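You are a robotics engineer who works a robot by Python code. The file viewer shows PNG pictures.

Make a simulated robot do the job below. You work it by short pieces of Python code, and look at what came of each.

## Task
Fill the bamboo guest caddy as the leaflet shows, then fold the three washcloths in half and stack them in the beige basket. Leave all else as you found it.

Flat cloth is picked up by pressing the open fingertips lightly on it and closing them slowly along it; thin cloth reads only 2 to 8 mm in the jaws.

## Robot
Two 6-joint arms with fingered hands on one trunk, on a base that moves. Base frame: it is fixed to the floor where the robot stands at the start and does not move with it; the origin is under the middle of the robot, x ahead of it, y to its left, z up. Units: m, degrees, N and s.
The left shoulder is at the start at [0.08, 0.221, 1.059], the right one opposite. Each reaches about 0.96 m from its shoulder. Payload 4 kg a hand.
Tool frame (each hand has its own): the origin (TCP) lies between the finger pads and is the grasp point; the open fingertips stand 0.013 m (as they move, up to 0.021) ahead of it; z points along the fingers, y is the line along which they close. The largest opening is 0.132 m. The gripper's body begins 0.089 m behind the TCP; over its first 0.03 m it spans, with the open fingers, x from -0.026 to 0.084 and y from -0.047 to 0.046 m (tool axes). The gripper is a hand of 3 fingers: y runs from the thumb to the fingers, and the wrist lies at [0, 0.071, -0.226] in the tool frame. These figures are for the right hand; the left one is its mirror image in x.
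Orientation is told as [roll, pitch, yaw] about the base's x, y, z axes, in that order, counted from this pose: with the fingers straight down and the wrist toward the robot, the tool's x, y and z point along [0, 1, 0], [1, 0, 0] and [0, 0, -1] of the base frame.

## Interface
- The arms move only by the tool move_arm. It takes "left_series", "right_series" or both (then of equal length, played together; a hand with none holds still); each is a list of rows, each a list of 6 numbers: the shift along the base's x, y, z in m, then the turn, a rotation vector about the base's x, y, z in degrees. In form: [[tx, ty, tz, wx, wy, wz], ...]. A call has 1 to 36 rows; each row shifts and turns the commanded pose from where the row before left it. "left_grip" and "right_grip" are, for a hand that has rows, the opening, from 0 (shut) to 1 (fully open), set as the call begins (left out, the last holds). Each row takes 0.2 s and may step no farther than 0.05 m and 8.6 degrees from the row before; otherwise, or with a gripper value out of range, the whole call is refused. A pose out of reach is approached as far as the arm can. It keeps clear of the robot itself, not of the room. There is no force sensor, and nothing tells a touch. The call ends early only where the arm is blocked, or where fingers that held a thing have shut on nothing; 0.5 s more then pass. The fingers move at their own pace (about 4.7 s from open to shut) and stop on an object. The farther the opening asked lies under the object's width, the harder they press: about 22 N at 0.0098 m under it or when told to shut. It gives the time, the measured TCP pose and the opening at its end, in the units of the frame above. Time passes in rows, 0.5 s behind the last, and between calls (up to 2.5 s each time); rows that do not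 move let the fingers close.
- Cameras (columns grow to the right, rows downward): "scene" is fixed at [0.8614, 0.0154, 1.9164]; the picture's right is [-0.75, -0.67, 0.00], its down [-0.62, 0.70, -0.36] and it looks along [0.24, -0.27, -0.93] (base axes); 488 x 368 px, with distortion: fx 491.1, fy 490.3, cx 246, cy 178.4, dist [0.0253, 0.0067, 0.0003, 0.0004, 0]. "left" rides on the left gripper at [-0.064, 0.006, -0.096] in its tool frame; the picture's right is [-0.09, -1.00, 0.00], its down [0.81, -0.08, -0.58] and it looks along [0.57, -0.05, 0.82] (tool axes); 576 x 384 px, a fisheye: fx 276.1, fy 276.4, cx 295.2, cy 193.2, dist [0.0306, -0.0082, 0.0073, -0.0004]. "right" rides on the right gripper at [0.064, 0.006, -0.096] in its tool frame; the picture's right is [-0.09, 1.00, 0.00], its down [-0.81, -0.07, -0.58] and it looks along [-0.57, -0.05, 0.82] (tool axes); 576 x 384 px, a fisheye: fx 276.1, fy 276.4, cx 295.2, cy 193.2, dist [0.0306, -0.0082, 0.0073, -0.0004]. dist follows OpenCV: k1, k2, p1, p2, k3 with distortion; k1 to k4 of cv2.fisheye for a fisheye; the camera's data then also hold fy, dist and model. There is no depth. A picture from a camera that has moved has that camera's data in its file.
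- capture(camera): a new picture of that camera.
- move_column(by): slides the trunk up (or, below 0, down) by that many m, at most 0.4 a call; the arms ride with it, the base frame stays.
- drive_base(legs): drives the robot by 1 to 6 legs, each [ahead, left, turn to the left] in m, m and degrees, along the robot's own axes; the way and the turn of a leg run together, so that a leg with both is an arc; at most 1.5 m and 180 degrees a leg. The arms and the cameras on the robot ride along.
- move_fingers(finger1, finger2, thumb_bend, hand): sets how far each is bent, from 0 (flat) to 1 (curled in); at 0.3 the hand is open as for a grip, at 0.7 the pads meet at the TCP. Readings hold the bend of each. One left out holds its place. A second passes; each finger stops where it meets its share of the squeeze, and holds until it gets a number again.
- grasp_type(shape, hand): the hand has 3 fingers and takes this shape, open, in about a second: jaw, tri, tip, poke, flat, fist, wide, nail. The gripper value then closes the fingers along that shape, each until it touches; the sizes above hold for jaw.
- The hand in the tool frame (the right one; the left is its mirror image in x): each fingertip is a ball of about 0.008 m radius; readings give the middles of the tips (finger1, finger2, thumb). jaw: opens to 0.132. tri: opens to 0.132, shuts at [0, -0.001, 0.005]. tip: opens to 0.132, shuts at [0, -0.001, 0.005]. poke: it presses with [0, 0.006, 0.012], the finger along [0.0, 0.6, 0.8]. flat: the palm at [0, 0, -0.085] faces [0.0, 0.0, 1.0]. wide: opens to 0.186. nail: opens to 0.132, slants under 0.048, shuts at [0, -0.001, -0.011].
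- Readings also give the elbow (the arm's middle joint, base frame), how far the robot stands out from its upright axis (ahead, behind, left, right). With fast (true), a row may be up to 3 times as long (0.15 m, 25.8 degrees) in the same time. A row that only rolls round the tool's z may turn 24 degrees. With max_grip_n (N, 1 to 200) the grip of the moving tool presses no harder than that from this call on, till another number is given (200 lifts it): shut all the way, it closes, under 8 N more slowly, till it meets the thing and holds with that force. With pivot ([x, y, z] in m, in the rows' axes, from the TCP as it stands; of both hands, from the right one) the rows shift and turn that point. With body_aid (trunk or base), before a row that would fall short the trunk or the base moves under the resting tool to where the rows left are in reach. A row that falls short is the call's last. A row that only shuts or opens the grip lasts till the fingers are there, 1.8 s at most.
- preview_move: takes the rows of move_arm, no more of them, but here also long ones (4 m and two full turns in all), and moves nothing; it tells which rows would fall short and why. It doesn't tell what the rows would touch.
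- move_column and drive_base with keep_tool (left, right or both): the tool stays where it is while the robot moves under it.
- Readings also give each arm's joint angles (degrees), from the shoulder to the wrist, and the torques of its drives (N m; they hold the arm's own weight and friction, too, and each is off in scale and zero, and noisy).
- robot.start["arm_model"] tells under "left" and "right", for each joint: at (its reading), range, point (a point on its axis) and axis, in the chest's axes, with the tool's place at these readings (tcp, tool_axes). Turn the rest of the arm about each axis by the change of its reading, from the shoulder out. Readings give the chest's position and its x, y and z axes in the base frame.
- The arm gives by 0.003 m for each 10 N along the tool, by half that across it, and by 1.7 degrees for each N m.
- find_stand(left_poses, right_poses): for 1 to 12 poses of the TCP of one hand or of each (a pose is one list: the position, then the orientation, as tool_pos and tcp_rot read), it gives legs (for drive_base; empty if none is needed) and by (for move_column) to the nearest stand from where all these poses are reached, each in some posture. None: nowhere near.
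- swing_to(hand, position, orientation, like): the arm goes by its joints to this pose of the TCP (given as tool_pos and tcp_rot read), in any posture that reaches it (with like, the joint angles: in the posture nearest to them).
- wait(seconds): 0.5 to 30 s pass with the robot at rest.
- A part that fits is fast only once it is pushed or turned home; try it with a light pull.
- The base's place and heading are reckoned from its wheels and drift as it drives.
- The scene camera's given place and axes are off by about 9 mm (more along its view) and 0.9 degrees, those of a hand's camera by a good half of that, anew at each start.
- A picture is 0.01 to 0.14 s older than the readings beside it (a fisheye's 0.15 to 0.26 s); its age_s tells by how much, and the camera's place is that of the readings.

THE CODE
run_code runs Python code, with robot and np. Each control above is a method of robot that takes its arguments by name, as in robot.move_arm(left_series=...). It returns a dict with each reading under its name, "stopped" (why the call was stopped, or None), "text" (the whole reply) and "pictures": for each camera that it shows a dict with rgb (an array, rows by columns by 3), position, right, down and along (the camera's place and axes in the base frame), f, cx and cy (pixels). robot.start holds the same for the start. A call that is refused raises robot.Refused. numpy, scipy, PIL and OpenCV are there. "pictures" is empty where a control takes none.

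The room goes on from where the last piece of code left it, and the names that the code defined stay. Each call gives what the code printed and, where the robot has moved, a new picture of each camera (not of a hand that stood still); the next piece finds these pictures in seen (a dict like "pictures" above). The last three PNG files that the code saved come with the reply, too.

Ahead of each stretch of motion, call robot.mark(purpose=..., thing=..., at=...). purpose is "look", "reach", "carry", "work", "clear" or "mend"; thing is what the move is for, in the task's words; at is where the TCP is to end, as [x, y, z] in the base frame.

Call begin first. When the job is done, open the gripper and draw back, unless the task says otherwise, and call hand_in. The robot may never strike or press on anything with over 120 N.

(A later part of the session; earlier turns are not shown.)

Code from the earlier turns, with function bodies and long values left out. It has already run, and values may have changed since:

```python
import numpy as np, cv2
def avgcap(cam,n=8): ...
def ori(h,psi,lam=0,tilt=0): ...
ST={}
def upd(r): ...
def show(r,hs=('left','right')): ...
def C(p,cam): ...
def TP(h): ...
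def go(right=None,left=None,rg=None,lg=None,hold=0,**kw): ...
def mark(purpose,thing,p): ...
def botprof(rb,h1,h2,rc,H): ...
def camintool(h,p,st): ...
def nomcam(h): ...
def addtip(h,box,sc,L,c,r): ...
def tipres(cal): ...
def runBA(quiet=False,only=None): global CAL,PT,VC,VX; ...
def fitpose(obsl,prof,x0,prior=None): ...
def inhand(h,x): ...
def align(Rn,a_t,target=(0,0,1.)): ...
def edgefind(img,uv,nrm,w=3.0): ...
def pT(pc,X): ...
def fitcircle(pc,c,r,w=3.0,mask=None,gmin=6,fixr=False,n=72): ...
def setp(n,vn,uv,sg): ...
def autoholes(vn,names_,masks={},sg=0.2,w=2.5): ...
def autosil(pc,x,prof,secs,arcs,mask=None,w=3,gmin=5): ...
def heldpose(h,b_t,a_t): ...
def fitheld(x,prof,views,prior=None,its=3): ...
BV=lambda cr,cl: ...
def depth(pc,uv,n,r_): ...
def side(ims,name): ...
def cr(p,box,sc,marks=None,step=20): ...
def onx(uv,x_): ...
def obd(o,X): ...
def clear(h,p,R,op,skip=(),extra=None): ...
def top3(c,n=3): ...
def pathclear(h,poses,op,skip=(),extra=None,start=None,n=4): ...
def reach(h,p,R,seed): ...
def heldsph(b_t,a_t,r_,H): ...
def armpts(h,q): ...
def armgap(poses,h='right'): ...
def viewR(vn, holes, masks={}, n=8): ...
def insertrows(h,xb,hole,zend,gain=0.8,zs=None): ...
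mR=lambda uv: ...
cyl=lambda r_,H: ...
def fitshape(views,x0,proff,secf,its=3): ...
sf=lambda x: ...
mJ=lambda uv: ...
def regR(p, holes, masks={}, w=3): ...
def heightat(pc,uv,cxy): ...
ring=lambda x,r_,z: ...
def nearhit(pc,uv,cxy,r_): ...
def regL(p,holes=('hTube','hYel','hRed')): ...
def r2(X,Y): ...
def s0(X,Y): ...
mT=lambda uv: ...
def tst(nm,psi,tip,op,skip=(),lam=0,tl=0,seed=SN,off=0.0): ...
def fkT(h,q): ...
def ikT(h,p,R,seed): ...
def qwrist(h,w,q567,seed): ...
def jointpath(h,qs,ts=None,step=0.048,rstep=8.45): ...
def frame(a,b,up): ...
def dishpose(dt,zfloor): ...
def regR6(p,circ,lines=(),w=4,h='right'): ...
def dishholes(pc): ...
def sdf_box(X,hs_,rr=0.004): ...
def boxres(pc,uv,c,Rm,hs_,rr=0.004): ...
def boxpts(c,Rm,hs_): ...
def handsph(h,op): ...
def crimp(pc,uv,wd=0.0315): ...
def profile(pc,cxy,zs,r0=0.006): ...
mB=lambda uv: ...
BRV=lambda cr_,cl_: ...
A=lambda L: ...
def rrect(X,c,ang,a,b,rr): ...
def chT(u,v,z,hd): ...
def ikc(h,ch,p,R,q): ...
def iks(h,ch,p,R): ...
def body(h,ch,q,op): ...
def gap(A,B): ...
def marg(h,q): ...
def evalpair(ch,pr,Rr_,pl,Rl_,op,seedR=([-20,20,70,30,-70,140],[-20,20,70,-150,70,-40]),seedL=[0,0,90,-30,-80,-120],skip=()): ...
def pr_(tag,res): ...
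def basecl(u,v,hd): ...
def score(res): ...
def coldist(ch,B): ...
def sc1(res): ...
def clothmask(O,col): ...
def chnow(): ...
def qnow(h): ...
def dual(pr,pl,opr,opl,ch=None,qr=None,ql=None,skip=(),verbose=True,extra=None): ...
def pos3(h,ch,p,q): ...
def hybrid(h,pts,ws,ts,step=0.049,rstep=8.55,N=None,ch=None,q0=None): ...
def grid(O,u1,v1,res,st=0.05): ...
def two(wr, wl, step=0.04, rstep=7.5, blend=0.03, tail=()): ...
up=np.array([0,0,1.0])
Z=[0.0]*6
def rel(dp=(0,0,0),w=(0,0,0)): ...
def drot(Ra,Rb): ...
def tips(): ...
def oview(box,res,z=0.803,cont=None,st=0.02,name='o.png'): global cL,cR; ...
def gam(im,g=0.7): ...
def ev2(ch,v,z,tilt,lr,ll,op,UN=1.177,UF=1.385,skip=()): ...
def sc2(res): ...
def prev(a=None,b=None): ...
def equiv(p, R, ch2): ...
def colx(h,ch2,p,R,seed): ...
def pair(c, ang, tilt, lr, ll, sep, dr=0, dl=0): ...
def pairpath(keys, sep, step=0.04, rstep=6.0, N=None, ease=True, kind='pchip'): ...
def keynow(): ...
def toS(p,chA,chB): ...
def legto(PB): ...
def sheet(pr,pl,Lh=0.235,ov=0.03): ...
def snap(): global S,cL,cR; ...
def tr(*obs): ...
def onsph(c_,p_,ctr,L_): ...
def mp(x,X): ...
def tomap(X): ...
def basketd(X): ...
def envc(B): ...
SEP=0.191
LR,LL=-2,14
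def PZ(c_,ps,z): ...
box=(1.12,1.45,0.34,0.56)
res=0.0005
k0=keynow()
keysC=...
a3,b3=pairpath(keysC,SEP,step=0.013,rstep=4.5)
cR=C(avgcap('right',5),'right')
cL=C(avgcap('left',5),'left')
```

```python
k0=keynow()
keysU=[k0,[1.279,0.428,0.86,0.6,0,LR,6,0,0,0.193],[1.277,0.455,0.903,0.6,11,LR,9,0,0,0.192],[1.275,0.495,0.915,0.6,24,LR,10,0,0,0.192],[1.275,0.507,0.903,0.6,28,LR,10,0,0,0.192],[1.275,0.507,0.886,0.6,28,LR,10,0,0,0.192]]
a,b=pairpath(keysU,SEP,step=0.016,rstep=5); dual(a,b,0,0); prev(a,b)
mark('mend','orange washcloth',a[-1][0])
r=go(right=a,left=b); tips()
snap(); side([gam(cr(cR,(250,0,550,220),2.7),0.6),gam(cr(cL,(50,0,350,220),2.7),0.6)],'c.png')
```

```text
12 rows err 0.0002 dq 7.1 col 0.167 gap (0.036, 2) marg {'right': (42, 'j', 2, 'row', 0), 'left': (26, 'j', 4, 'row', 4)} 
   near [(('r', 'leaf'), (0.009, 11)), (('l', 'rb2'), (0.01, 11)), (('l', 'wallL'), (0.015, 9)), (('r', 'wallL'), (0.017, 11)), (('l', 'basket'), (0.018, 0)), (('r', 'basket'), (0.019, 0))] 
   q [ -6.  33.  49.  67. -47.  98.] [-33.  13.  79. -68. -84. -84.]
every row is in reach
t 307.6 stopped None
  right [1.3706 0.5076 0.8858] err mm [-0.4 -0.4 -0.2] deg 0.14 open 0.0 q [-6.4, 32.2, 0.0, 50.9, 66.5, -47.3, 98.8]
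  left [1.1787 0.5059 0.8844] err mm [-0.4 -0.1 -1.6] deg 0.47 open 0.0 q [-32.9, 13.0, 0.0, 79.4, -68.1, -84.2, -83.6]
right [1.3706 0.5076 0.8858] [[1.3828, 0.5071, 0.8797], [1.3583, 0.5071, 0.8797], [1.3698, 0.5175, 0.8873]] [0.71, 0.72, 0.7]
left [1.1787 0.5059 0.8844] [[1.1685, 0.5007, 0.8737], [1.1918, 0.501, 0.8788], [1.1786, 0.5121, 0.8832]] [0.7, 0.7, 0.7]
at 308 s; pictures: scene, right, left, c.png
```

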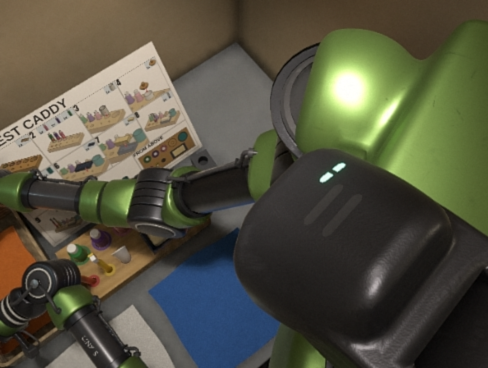

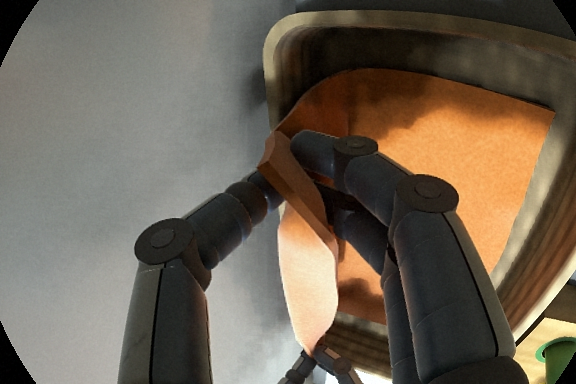

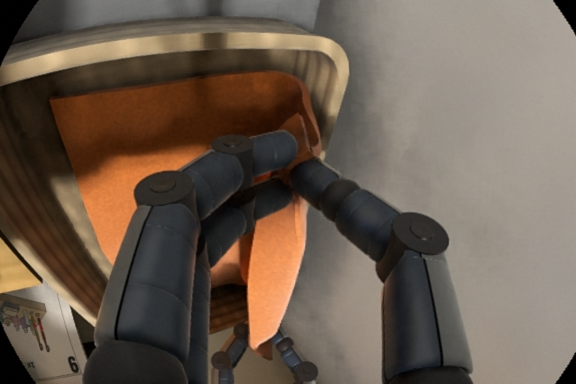

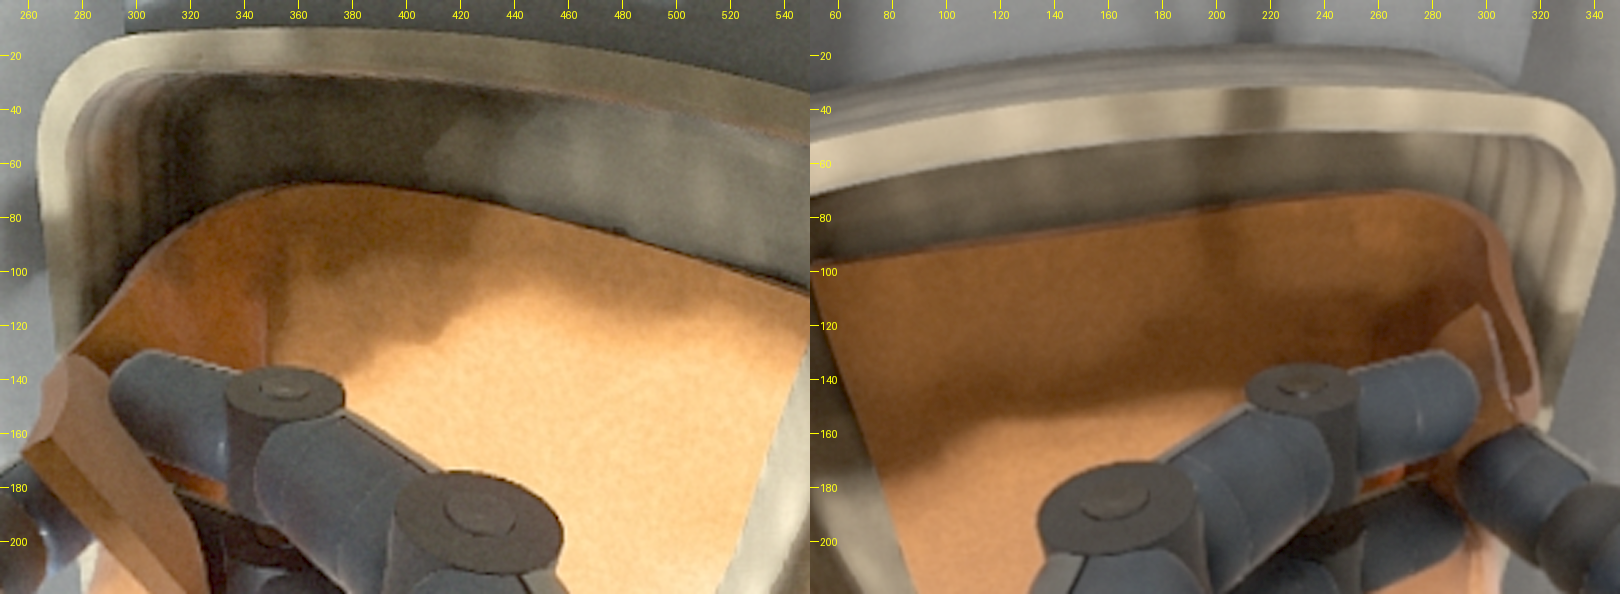

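```python
print('R',PZ(cR,[(556,111),(350,69),(349,125)],0.812),'L',PZ(cL,[(50,98),(272,71),(295,80)],0.812))
k0=keynow()
keysC=[k0,[1.276,0.487,0.888,0.6,18,LR,9,0,0,0.192],[1.278,0.455,0.878,0.6,7,LR,8,0,0,0.193],[1.279,0.428,0.858,0.6,-2,LR,6,0,0,0.194],[1.279,0.420,0.845,0.6,-4,LR,5,0,0,0.195],[1.279,0.421,0.834,0.6,-4,LR,5,0,0,0.195]]
a3,b3=pairpath(keysC,SEP,step=0.013,rstep=4.5); dual(a3,b3,0.0,0.0); prev(a3,b3)
```

```text
R [[1.401, 0.39], [1.403, 0.51], [1.368, 0.51]] L [[1.159, 0.397], [1.159, 0.521], [1.165, 0.538]]
12 rows err 0.0001 dq 6.8 col 0.168 gap (0.038, 9) marg {'right': (41, 'j', 2, 'row', 11), 'left': (28, 'j', 4, 'row', 8)} 
   near [(('r', 'leaf'), (0.011, 0)), (('l', 'rb2'), (0.014, 0)), (('l', 'basket'), (0.014, 11)), (('r', 'basket'), (0.015, 11)), (('l', 'wallL'), (0.016, 0)), (('r', 'wallL'), (0.018, 0))] 
   q [ -8.  38.  43.  29. -56. 123.] [-29.  15.  79. -35. -85. -95.]
every row is in reach
at 310 s; pictures: scene
```

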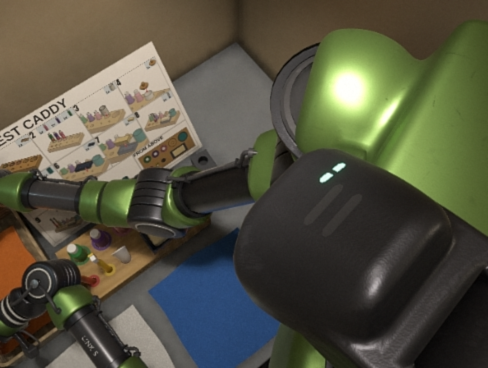

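```python
mark('work','orange washcloth',a3[-1][0])
r=go(right=a3,left=b3); tips()
cR=C(avgcap('right',4),'right'); cL=C(avgcap('left',4),'left'); side([gam(cr(cR,(60,0,460,300),2),0.6),gam(cr(cL,(120,0,520,300),2),0.6)],'c.png')
```

```text
t 313.4 stopped None
  right [1.3768 0.4225 0.8341] err mm [0.3 0.4 0.1] deg 0.21 open 0.0 q [-8.2, 37.1, 0.0, 44.4, 28.6, -56.9, 123.1]
  left [1.1815 0.4198 0.8354] err mm [-0.  -0.1  1.4] deg 0.28 open 0.0 q [-29.5, 14.9, 0.0, 79.6, -35.2, -85.4, -95.2]
right [1.3768 0.4225 0.8341] [[1.3892, 0.4169, 0.8287], [1.3645, 0.4191, 0.8291], [1.3762, 0.4317, 0.8301]] [0.71, 0.72, 0.7]
left [1.1815 0.4198 0.8354] [[1.17, 0.4109, 0.8297], [1.1943, 0.4109, 0.8302], [1.182, 0.4242, 0.8316]] [0.7, 0.7, 0.7]
at 314 s; pictures: scene, right, left, c.png
```

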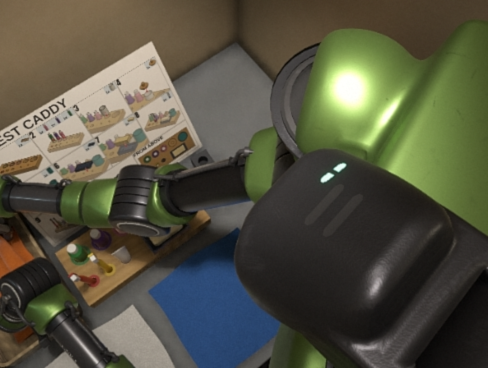

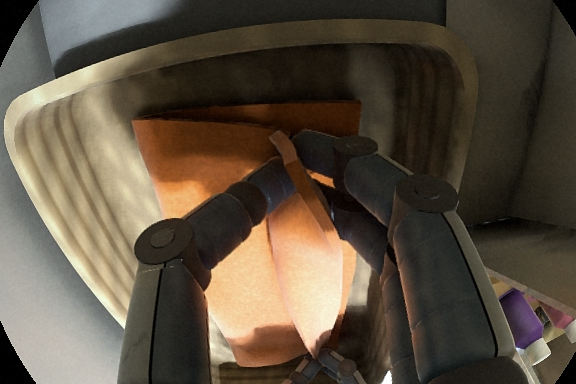

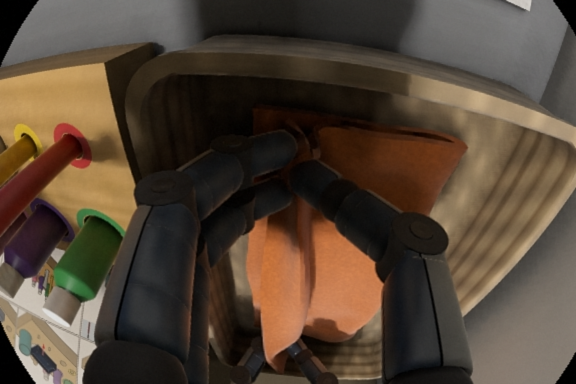

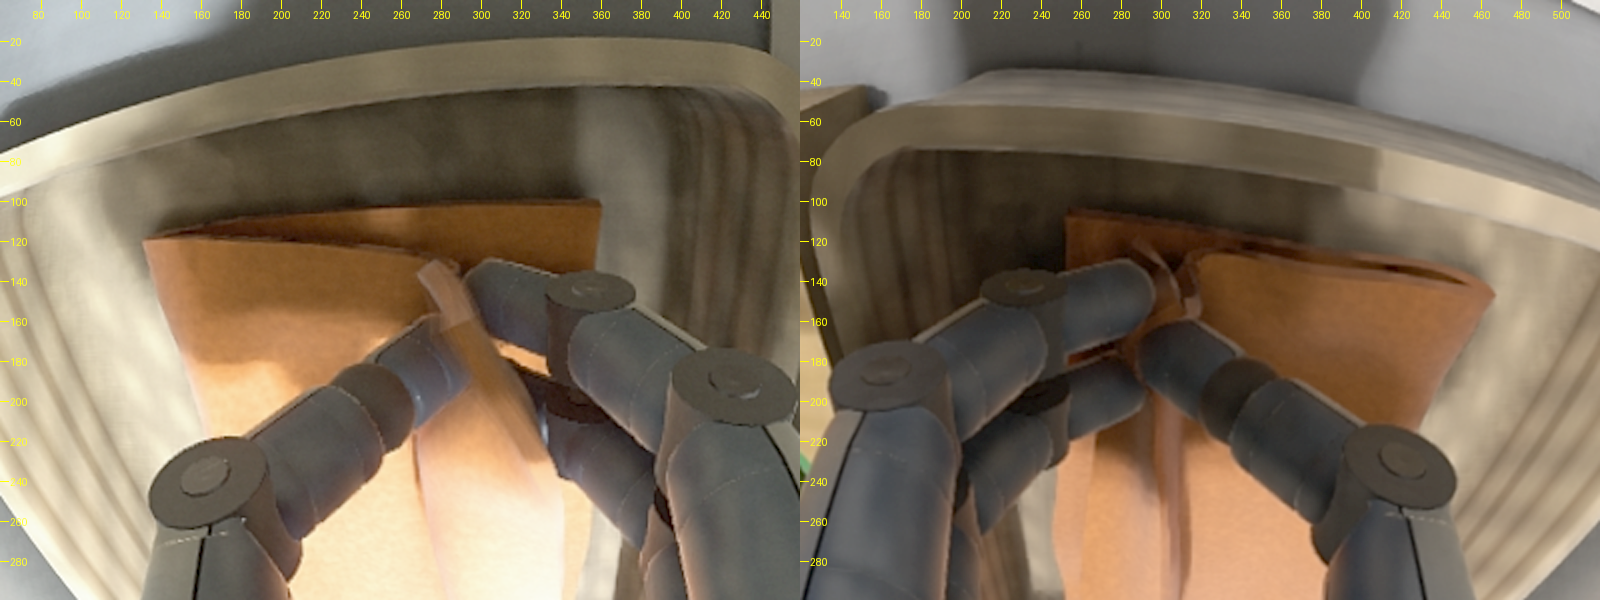

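```python
print('R crease',PZ(cR,[(132,119),(160,200)],0.813),'L crease',PZ(cL,[(467,146),(432,210)],0.813))
k0=keynow()
keysR=[k0,[1.279,0.4205,0.848,0.6,-4,LR,5,0,0,0.195],[1.277,0.426,0.88,0.6,-3,LR,6,0,0,0.195],[1.268,0.44,0.94,0.6,0,-4,8,0,0,0.195]]
a,b=pairpath(keysR,SEP,step=0.018)
a=[TP('right')]*3+a; b=[TP('left')]*3+b
dual(a,b,0.02,0.02)
mark('clear','orange washcloth',a[-1][0])
r=go(right=a,left=b,rg=0.02/0.132,lg=0.02/0.132); tips()
oview(box,res,z=0.812,st=0.02)
side([gam(cr(cR,(130,0,480,300),2.3),0.6),gam(cr(cL,(110,0,460,300),2.3),0.6)],'c.png')
```

```text
R crease [[1.407, 0.497], [1.36, 0.497]] L crease [[1.163, 0.503], [1.208, 0.501]]
12 rows err 0.0002 dq 3.7 col 0.169 gap (0.038, 5) marg {'right': (40, 'j', 5, 'row', 11), 'left': (19, 'j', 4, 'row', 11)} 
   near [(('r', 'basket'), (0.011, 2)), (('l', 'basket'), (0.011, 2)), (('r', 'leaf'), (0.016, 2)), (('r', 'table'), (0.02, 0)), (('l', 'table'), (0.022, 2)), (('r', 'back'), (0.03, 0))] 
   q [-10.  33.  68.  26. -70. 132.] [ -29.   14.   98.  -39.  -96. -104.]
t 317.9 stopped None
  right [1.3653 0.4405 0.9402] err mm [-0.2 -0.5  0.2] deg 0.17 open 0.0215 q [-9.7, 32.6, 0.0, 69.3, 25.7, -70.5, 132.7]
  left [1.1699 0.4398 0.9388] err mm [-0.7  0.8 -1.2] deg 0.37 open 0.0219 q [-28.9, 13.4, 0.0, 98.1, -39.2, -96.0, -104.1]
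right [1.3653 0.4405 0.9402] [[1.3772, 0.4229, 0.9361], [1.3537, 0.4224, 0.9341], [1.366, 0.4602, 0.9365]] [0.64, 0.64, 0.63]
left [1.1699 0.4398 0.9388] [[1.1584, 0.4218, 0.9317], [1.1828, 0.4226, 0.9355], [1.17, 0.4587, 0.9345]] [0.64, 0.64, 0.63]
at 318 s; pictures: scene, right, left, o.png, c.png
```

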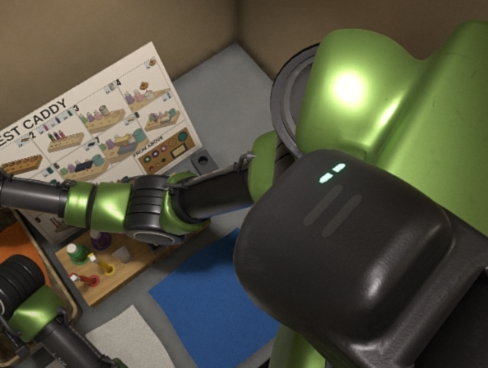

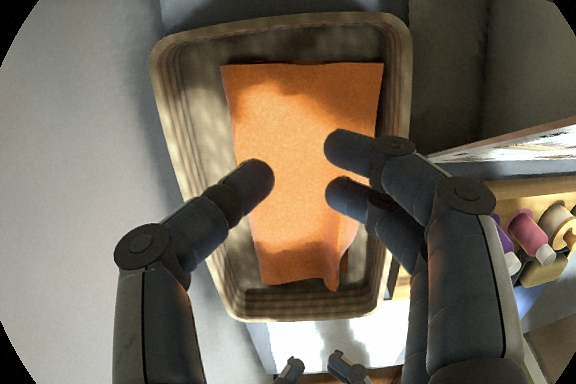

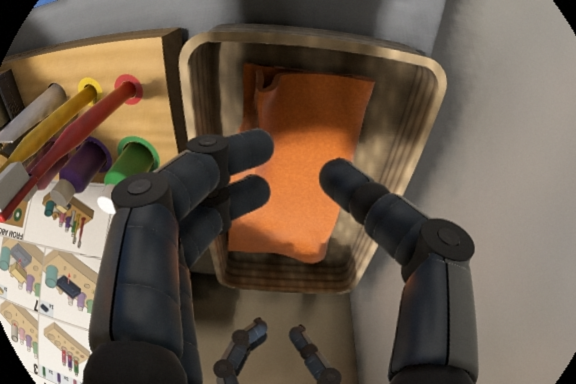

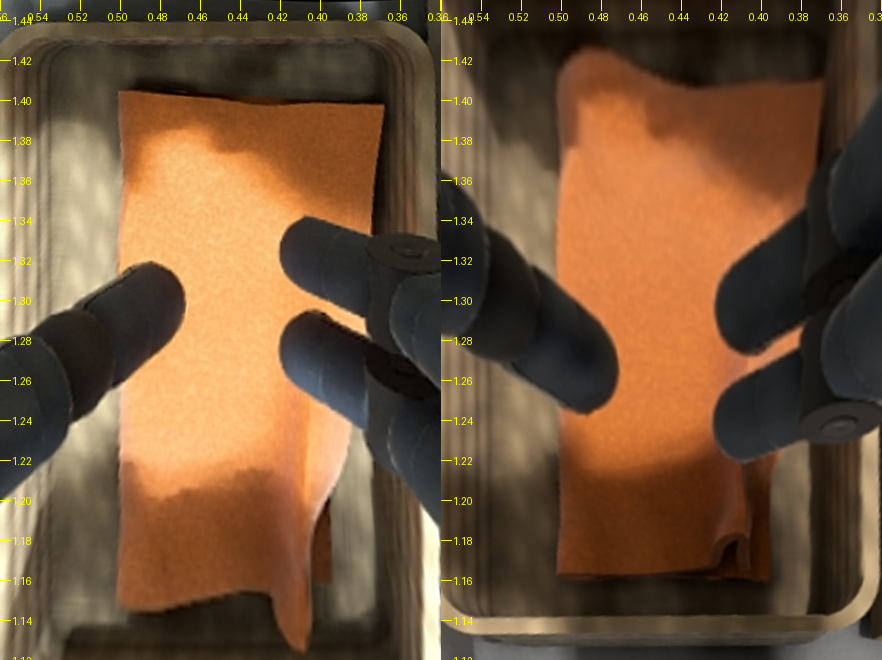

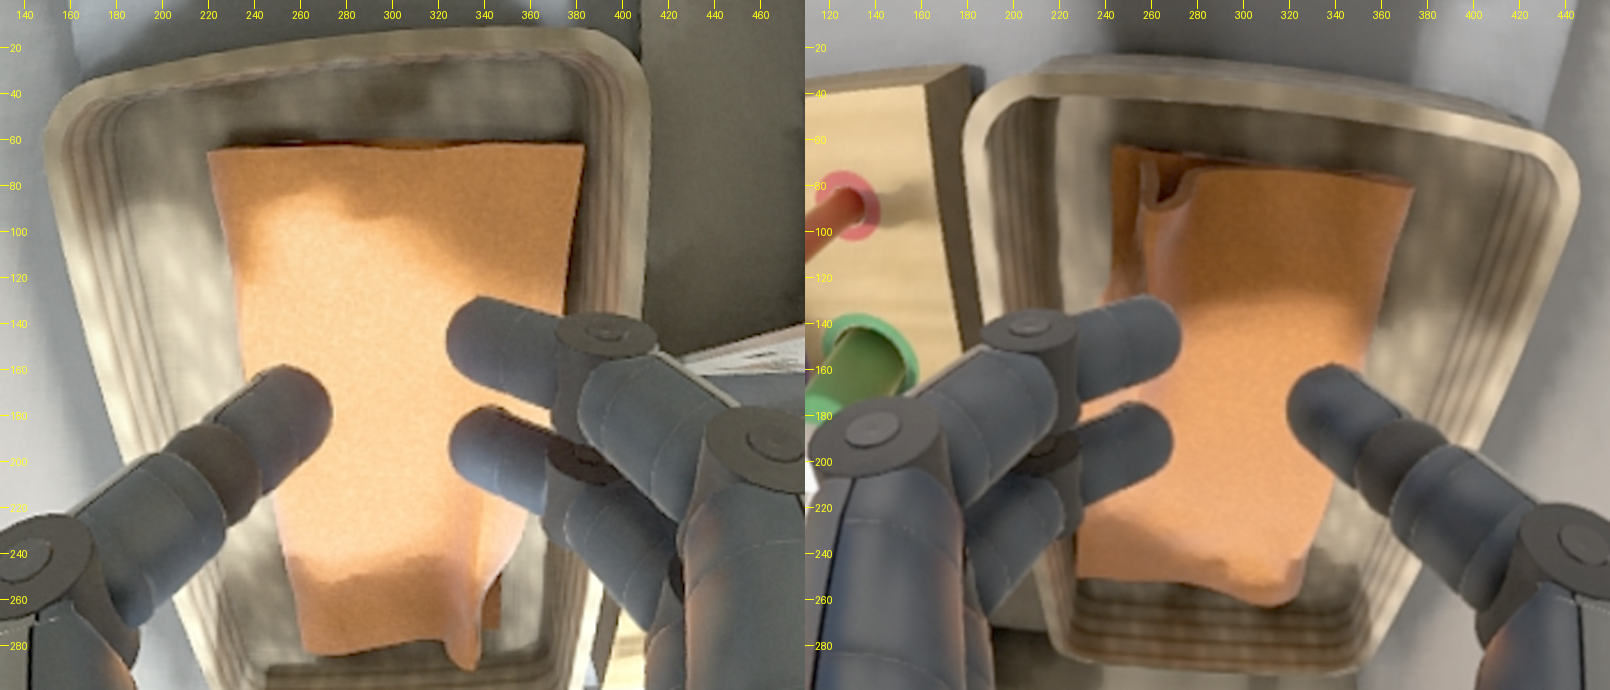

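```python
SEP=0.203
k0=keynow()
WC=np.array([0.961,0.394])
keysW=[k0,[1.15,0.43,0.955,0.3,0,-2,5,0,0,0.198],[1.0,0.40,0.925,0,0,0,0,0,0,SEP],[WC[0],WC[1],0.865,0,0,0,0,0,0,SEP]]
a,b=pairpath(keysW,SEP,step=0.042); qr_,ql_=dual(a,b,0.042,0.042)
a2,b2=pairpath([keysW[-1],[WC[0],WC[1],0.815,0,0,0,0,0,0,SEP]],SEP,step=0.03); qr2,ql2=dual(a2,b2,0.042,0.042,qr=qr_,ql=ql_)
kL=[[WC[0],WC[1],0.815,0,0,0,0,0,0,SEP],[WC[0]+0.01,WC[1]+0.005,0.90,0,3,0,2,0,0,0.199],[1.02,0.43,0.985,0.3,12,-1,5,0,0,0.199],[1.16,0.48,1.0,0.6,22,-2,8,0,0,0.199],[1.277,0.50,0.985,0.6,25,-2,10,0,0,0.199],[1.279,0.506,0.94,0.6,26,-2,10,0,0,0.199]]
a3,b3=pairpath(kL,SEP,step=0.04); dual(a3,b3,0,0,qr=qr2,ql=ql2)
prev(a+a2+a3,b+b2+b3)
```

```text
11 rows err 0.0002 dq 7.1 col 0.114 gap (0.044, 0) marg {'right': (10, 'j', 5, 'row', 9), 'left': (12, 'j', 4, 'row', 5)} 
   near [(('r', 'rb2'), (0.024, 6)), (('r', 'basket'), (0.04, 9)), (('r', 'leaf'), (0.045, 0)), (('l', 'wallL'), (0.047, 0)), (('r', 'wallL'), (0.049, 0)), (('l', 'table'), (0.052, 10))] 
   q [-37.   1. 101.  12. -64. 162.] [-30. -33. 128. -40. -90. -99.]
4 rows err 0.0001 dq 2.9 col 0.115 gap (0.085, 3) marg {'right': (10, 'j', 5, 'row', 0), 'left': (20, 'j', 2, 'row', 0)} 
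   near [(('r', 'table'), (0.003, 3)), (('l', 'table'), (0.003, 3)), (('r', 'basket'), (0.042, 0)), (('r', 'rb2'), (0.042, 3)), (('r', 'caddy'), (0.044, 3)), (('r', 'yb2'), (0.069, 3))] 
   q [-37.   1.  93.  13. -56. 160.] [-30. -32. 120. -40. -84. -94.]
15 rows err 0.0002 dq 9.9 col 0.095 gap (0.041, 12) marg {'right': (11, 'j', 5, 'row', 2), 'left': (8, 'j', 2, 'row', 4)} 
   near [(('r', 'table'), (0.014, 0)), (('l', 'table'), (0.014, 0)), (('l', 'wallL'), (0.014, 14)), (('r', 'wallL'), (0.016, 14)), (('r', 'back'), (0.027, 13)), (('r', 'leaf'), (0.034, 14))] 
   q [ -6.  33.  60.  57. -52. 111.] [-32.  13.  89. -65. -87. -94.]
every row is in reach
at 318 s; pictures: scene
```

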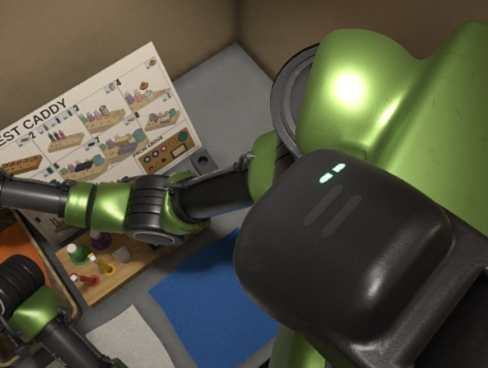

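```python
keysW=[k0,[1.15,0.44,0.96,0.3,0,-2,5,0,0,0.198],[1.0,0.415,0.93,0,0,0,0,0,0,SEP],[WC[0],WC[1],0.87,0,0,0,0,0,0,SEP]]
a,b=pairpath(keysW,SEP,step=0.042); dual(a,b,0.042,0.042)
mark('reach','white washcloth',(WC[0]+SEP/2,WC[1],0.815))
r=go(right=a,left=b,rg=0.042/0.132,lg=0.042/0.132); tips()
box=(0.80,1.13,0.23,0.56); res=0.0006
oview(box,res,z=0.803,st=0.02)
```

```text
11 rows err 0.0002 dq 7.2 col 0.109 gap (0.044, 0) marg {'right': (10, 'j', 5, 'row', 10), 'left': (13, 'j', 2, 'row', 7)} 
   near [(('r', 'rb2'), (0.041, 6)), (('r', 'basket'), (0.042, 9)), (('l', 'wallL'), (0.045, 3)), (('r', 'leaf'), (0.046, 0)), (('r', 'wallL'), (0.047, 3)), (('l', 'rb2'), (0.055, 0))] 
   q [-37.   1. 101.  12. -65. 162.] [-30. -33. 129. -40. -91. -99.]
t 321.3 stopped None
  right [1.0625 0.3942 0.8696] err mm [-0.   0.2 -0.4] deg 0.46 open 0.042 q [-36.8, 1.4, 0.0, 101.6, 11.1, -64.5, 162.4]
  left [0.86   0.3932 0.8694] err mm [ 0.5 -0.8 -0.6] deg 0.51 open 0.0429 q [-30.7, -32.7, 0.0, 129.3, -39.7, -91.0, -98.4]
right [1.0625 0.3942 0.8696] [[1.0734, 0.3656, 0.8646], [1.0501, 0.3649, 0.8642], [1.0623, 0.4246, 0.8655]] [0.57, 0.57, 0.57]
left [0.86   0.3932 0.8694] [[0.8488, 0.3639, 0.8638], [0.8731, 0.3644, 0.8649], [0.8601, 0.4229, 0.8657]] [0.57, 0.57, 0.57]
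at 321 s; pictures: scene, right, left, o.png
```

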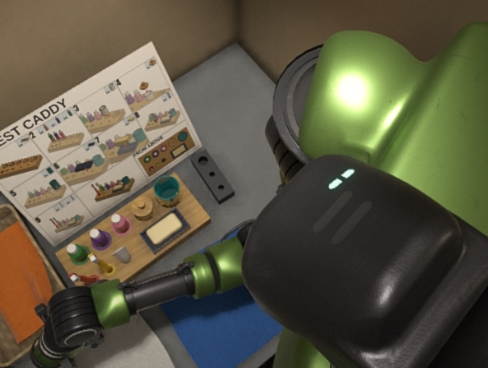

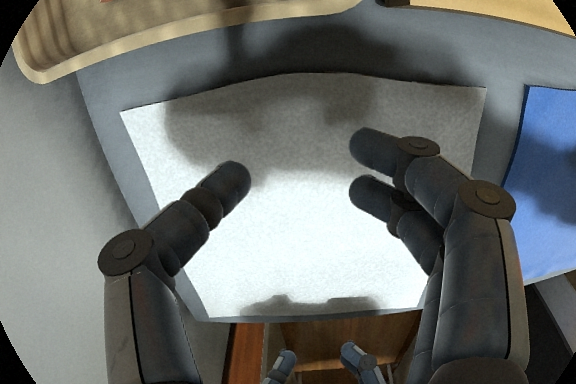

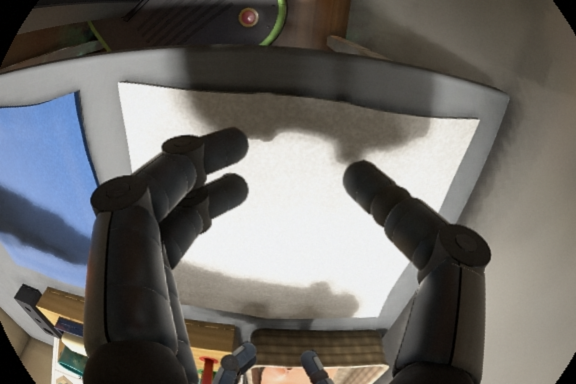

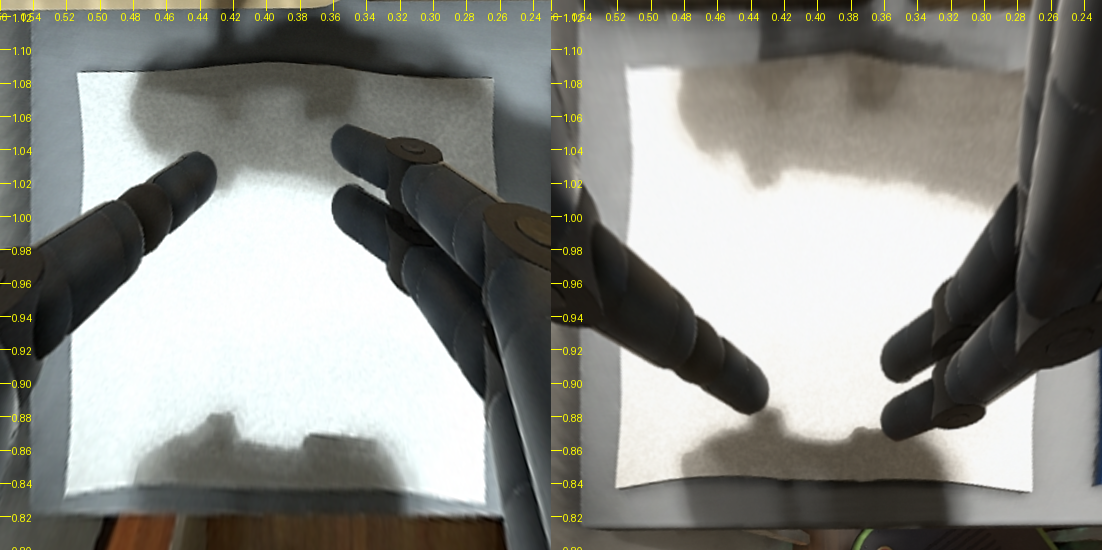

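```python
print(PZ(cR,[(120,112),(131,140),(487,87),(484,120),(312,73)],0.803),PZ(cL,[(118,82),(123,120),(479,119),(470,145),(290,93)],0.803))
PR=np.array([1.0683,0.3880,0.8146]); PL=np.array([0.8665,0.3945,0.8160]); RR=ori('right',-91.8); RL=ori('left',-91.8)
a,b=two([(PR+up*0.025,RR),(PR+up*0.006,RR)],[(PL+up*0.025,RL),(PL+up*0.006,RL)],step=0.024,blend=0.012)
a+=[(PR+up*0.002,RR),(PR,RR)]; b+=[(PL+up*0.002,RL),(PL,RL)]
dual(a,b,0.042,0.042)
tq0={h:np.array(ST[h+'_joint torques']) for h in('right','left')}
mark('reach','white washcloth',PR)
r=go(right=a,left=b); tips()
for h in('right','left'): print(h,tq0[h],r[h+'_joint torques'])
```

```text
[[1.086, 0.513], [1.065, 0.512], [1.084, 0.264], [1.059, 0.261], [1.092, 0.383]] [[0.835, 0.272], [0.863, 0.271], [0.837, 0.521], [0.858, 0.522], [0.841, 0.387]]
6 rows err 0.0002 dq 2.9 col 0.115 gap (0.084, 0) marg {'right': (10, 'j', 5, 'row', 0), 'left': (19, 'j', 2, 'row', 0)} 
   near [(('r', 'table'), (0.002, 5)), (('l', 'table'), (0.004, 5)), (('r', 'rb2'), (0.032, 2)), (('r', 'caddy'), (0.039, 5)), (('r', 'basket'), (0.039, 5)), (('r', 'yb2'), (0.063, 5))] 
   q [-36.   1.  93.  12. -55. 161.] [-30. -31. 119. -40. -83. -96.]
t 322.7 stopped None
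  right [1.0684 0.3875 0.8152] err mm [ 0.1 -0.5  0.6] deg 0.20 open 0.0422 q [-35.7, 0.4, 0.0, 93.7, 12.2, -55.7, 160.8]
  left [0.8671 0.3946 0.8174] err mm [0.6 0.1 1.4] deg 0.17 open 0.0431 q [-30.6, -31.1, 0.0, 119.8, -39.9, -83.8, -95.4]
right [1.0684 0.3875 0.8152] [[1.0786, 0.3586, 0.8101], [1.0553, 0.3584, 0.8098], [1.0689, 0.4179, 0.8112]] [0.57, 0.57, 0.57]
left [0.8671 0.3946 0.8174] [[0.8547, 0.3658, 0.8118], [0.879, 0.3653, 0.8127], [0.8683, 0.4243, 0.8139]] [0.57, 0.57, 0.57]
right [ 0.54  5.68  0.28  8.98  0.22  0.55 -0.01] [0.31, 5.68, 0.09, 8.46, 0.19, 0.46, 0.04]
left [-2.77 -2.49 -2.04  9.17 -0.63  0.21 -0.04] [-1.65, -2.38, -1.56, 8.13, -0.41, 0.32, -0.17]
at 323 s; pictures: scene, right, left
```

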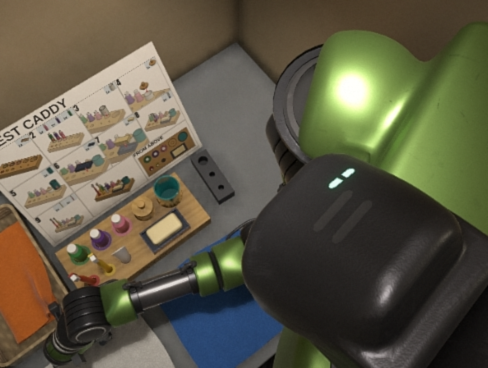

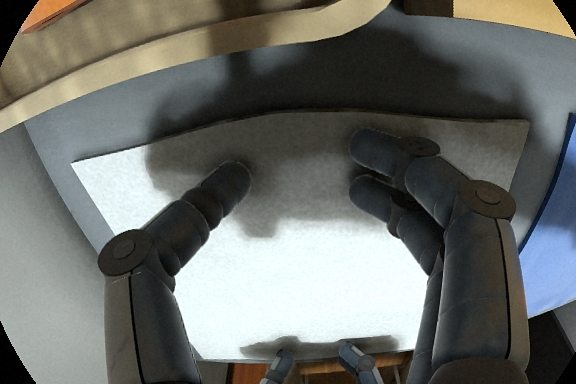

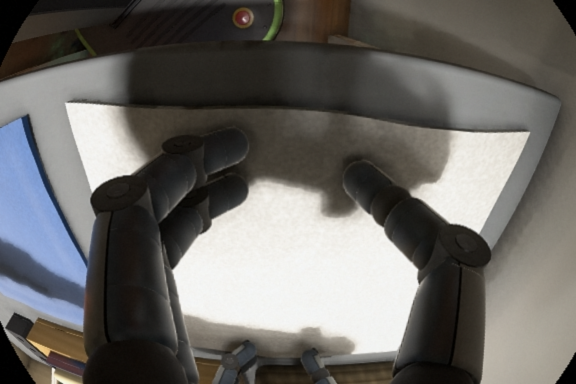

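```python
mark('work','white washcloth',PR)
r=upd(robot.move_arm(right_series=[rel((0,0,-0.0005))]+[Z]*7,left_series=[rel((0,0,0),drot(RL,ori('left',-91.8,0,-0.5)))]+[Z]*7,right_grip=0,left_grip=0)); show(r); tips()
oview(box,res,z=0.803,st=0.02)
side([gam(cr(cR,(220,70,400,260),4,step=20),0.9),gam(cr(cL,(200,70,380,260),4,step=20),0.9)],'c.png')
```

```text
t 325.0 stopped None
left [0.9248, 0.2297, 0.8169] [-0.2, -0.4, -102.4] open 0.0125 q [-30.1, -30.9, 0.0, 119.7, -39.4, -83.7, -96.0]
right [1.1212, 0.1863, 0.8154] [0.0, 0.0, -102.1] open 0.0 q [-35.7, 0.4, 0.0, 93.7, 12.3, -55.8, 160.7]
base [0.7535, -0.0601, 26.4] chest [0.7568, -0.0594, 1.4297] out [0.51, 0.29, 0.37, 0.32]
right [1.0685 0.3875 0.8154] [[1.0803, 0.3761, 0.8106], [1.0558, 0.3782, 0.8093], [1.068, 0.3943, 0.8108]] [0.68, 0.69, 0.7]
left [0.8675 0.3944 0.8169] [[0.8554, 0.38, 0.8141], [0.8795, 0.383, 0.8144], [0.8681, 0.4006, 0.8167]] [0.68, 0.69, 0.77]
at 325 s; pictures: scene, right, left, o.png, c.png
```

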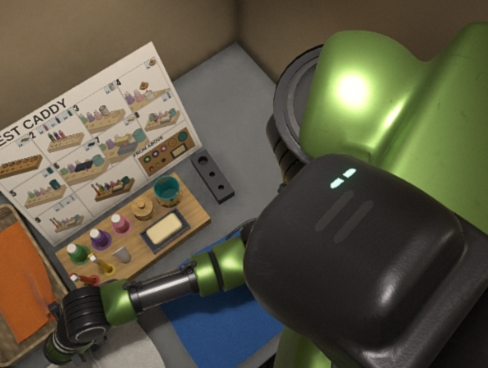

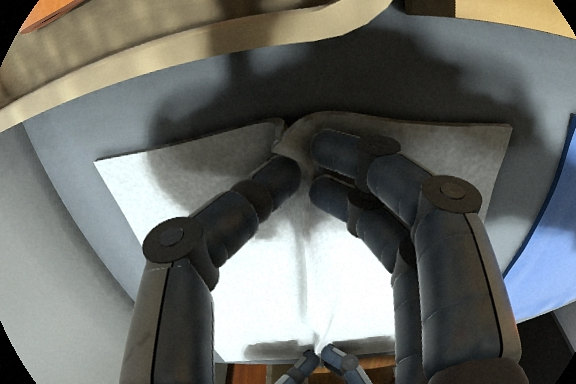

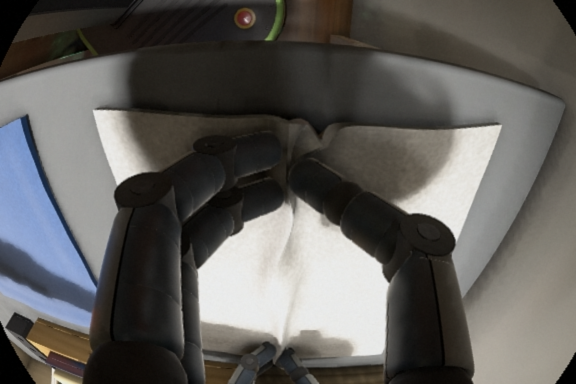

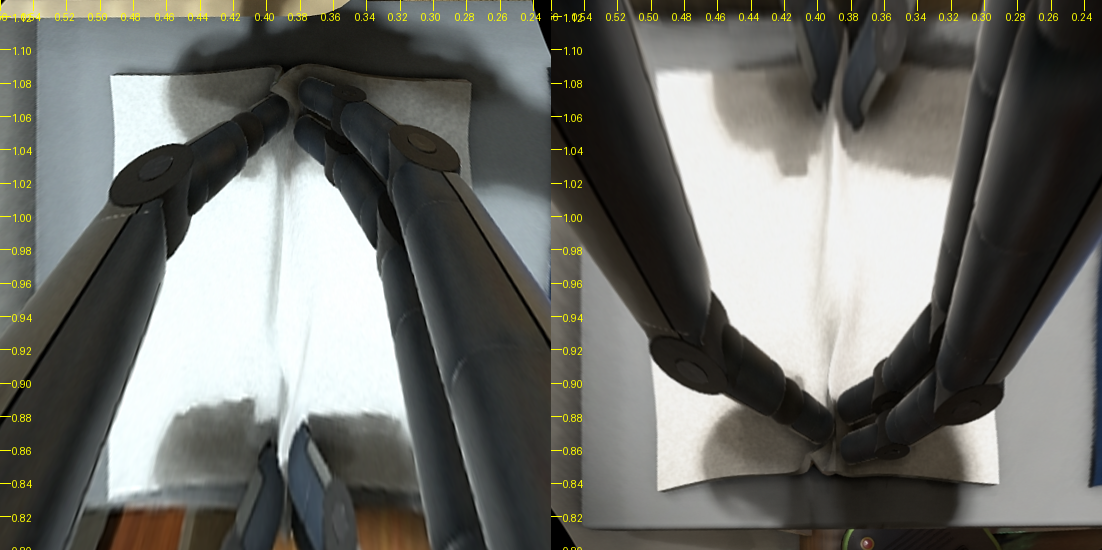

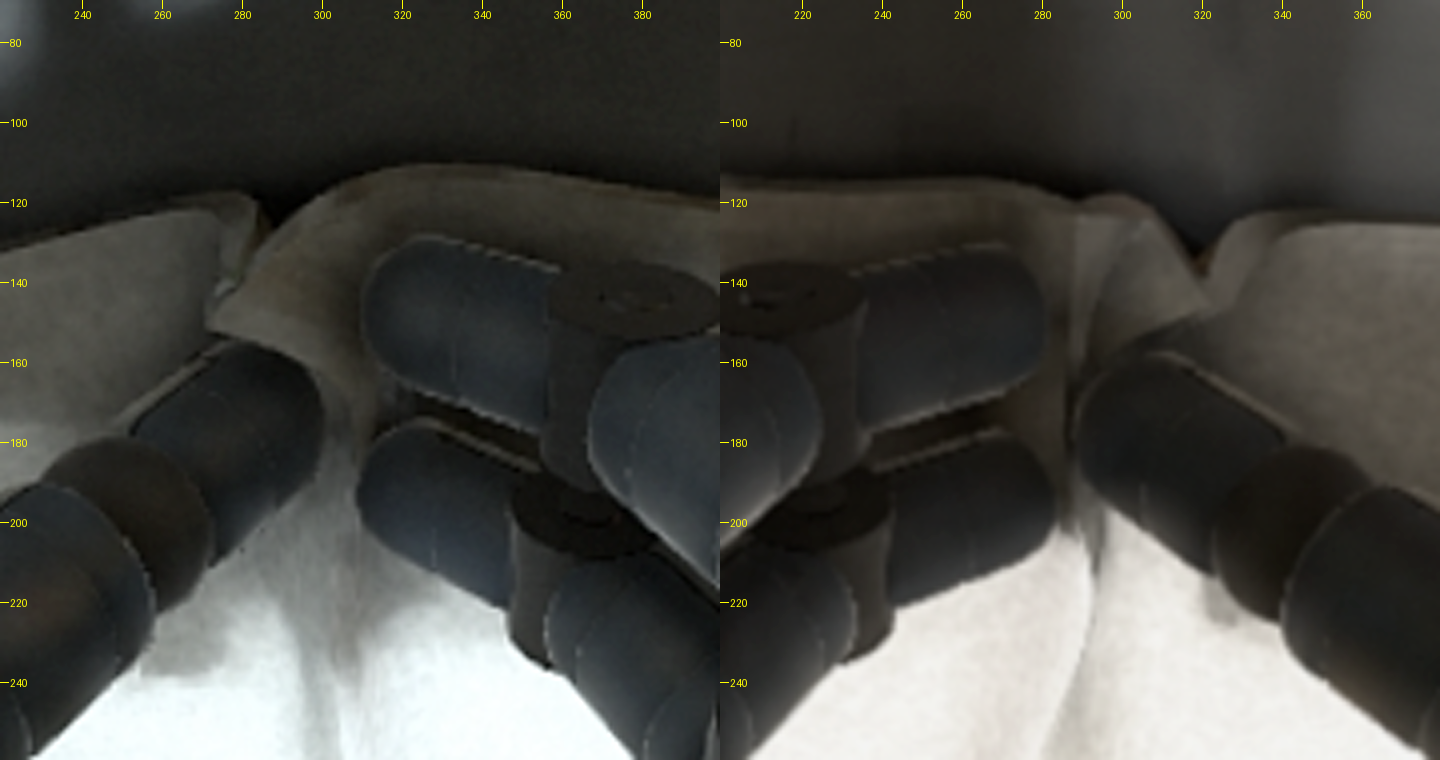

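```python
k0=keynow(); print(np.round(k0,3)); SEP=k0[9]-0.005
kL=[k0,[k0[0]+0.004,k0[1]+0.002,0.86,k0[3],0,0,0,0,0,SEP+0.001],[k0[0]+0.016,k0[1]+0.008,0.925,k0[3],2,0,1,0,0,SEP]]
a,b=pairpath(kL,SEP,step=0.02); dual(a,b,0,0)
mark('work','white washcloth',a[-1][0])
r=go(right=a,left=b); tips()
snap(); side([gam(cr(cR,(200,50,420,384),3),0.9),gam(cr(cL,(180,50,400,384),3),0.9)],'c.png')
```

```text
[ 0.968  0.391  0.816 -1.961 -0.2   -0.    -0.2    0.361  0.059  0.201]
8 rows err 0.0001 dq 2.9 col 0.114 gap (0.08, 3) marg {'right': (9, 'j', 5, 'row', 3), 'left': (12, 'j', 2, 'row', 7)} 
   near [(('r', 'table'), (0.009, 0)), (('l', 'table'), (0.009, 0)), (('r', 'rb2'), (0.032, 0)), (('r', 'basket'), (0.033, 3)), (('r', 'caddy'), (0.041, 0)), (('r', 'yb2'), (0.067, 0))] 
   q [-34.   3. 108.  12. -71. 163.] [ -31.  -28.  135.  -42.  -97. -107.]
t 327.1 stopped None
  right [1.0827 0.3962 0.923 ] err mm [ 0.7  0.7 -2. ] deg 0.12 open 0.0 q [-33.8, 2.8, 0.0, 108.5, 12.3, -71.1, 162.8]
  left [0.8855 0.4023 0.9245] err mm [-0.4  0.  -0.5] deg 0.21 open 0.0114 q [-30.8, -28.3, 0.0, 135.8, -41.6, -97.0, -106.9]
right [1.0827 0.3962 0.923 ] [[1.0944, 0.3849, 0.9178], [1.0704, 0.3877, 0.9176], [1.0822, 0.4032, 0.9186]] [0.69, 0.69, 0.7]
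left [0.8855 0.4023 0.9245] [[0.8736, 0.3898, 0.9208], [0.8976, 0.391, 0.9219], [0.8854, 0.4077, 0.9231]] [0.68, 0.69, 0.78]
at 327 s; pictures: scene, right, left, c.png
```

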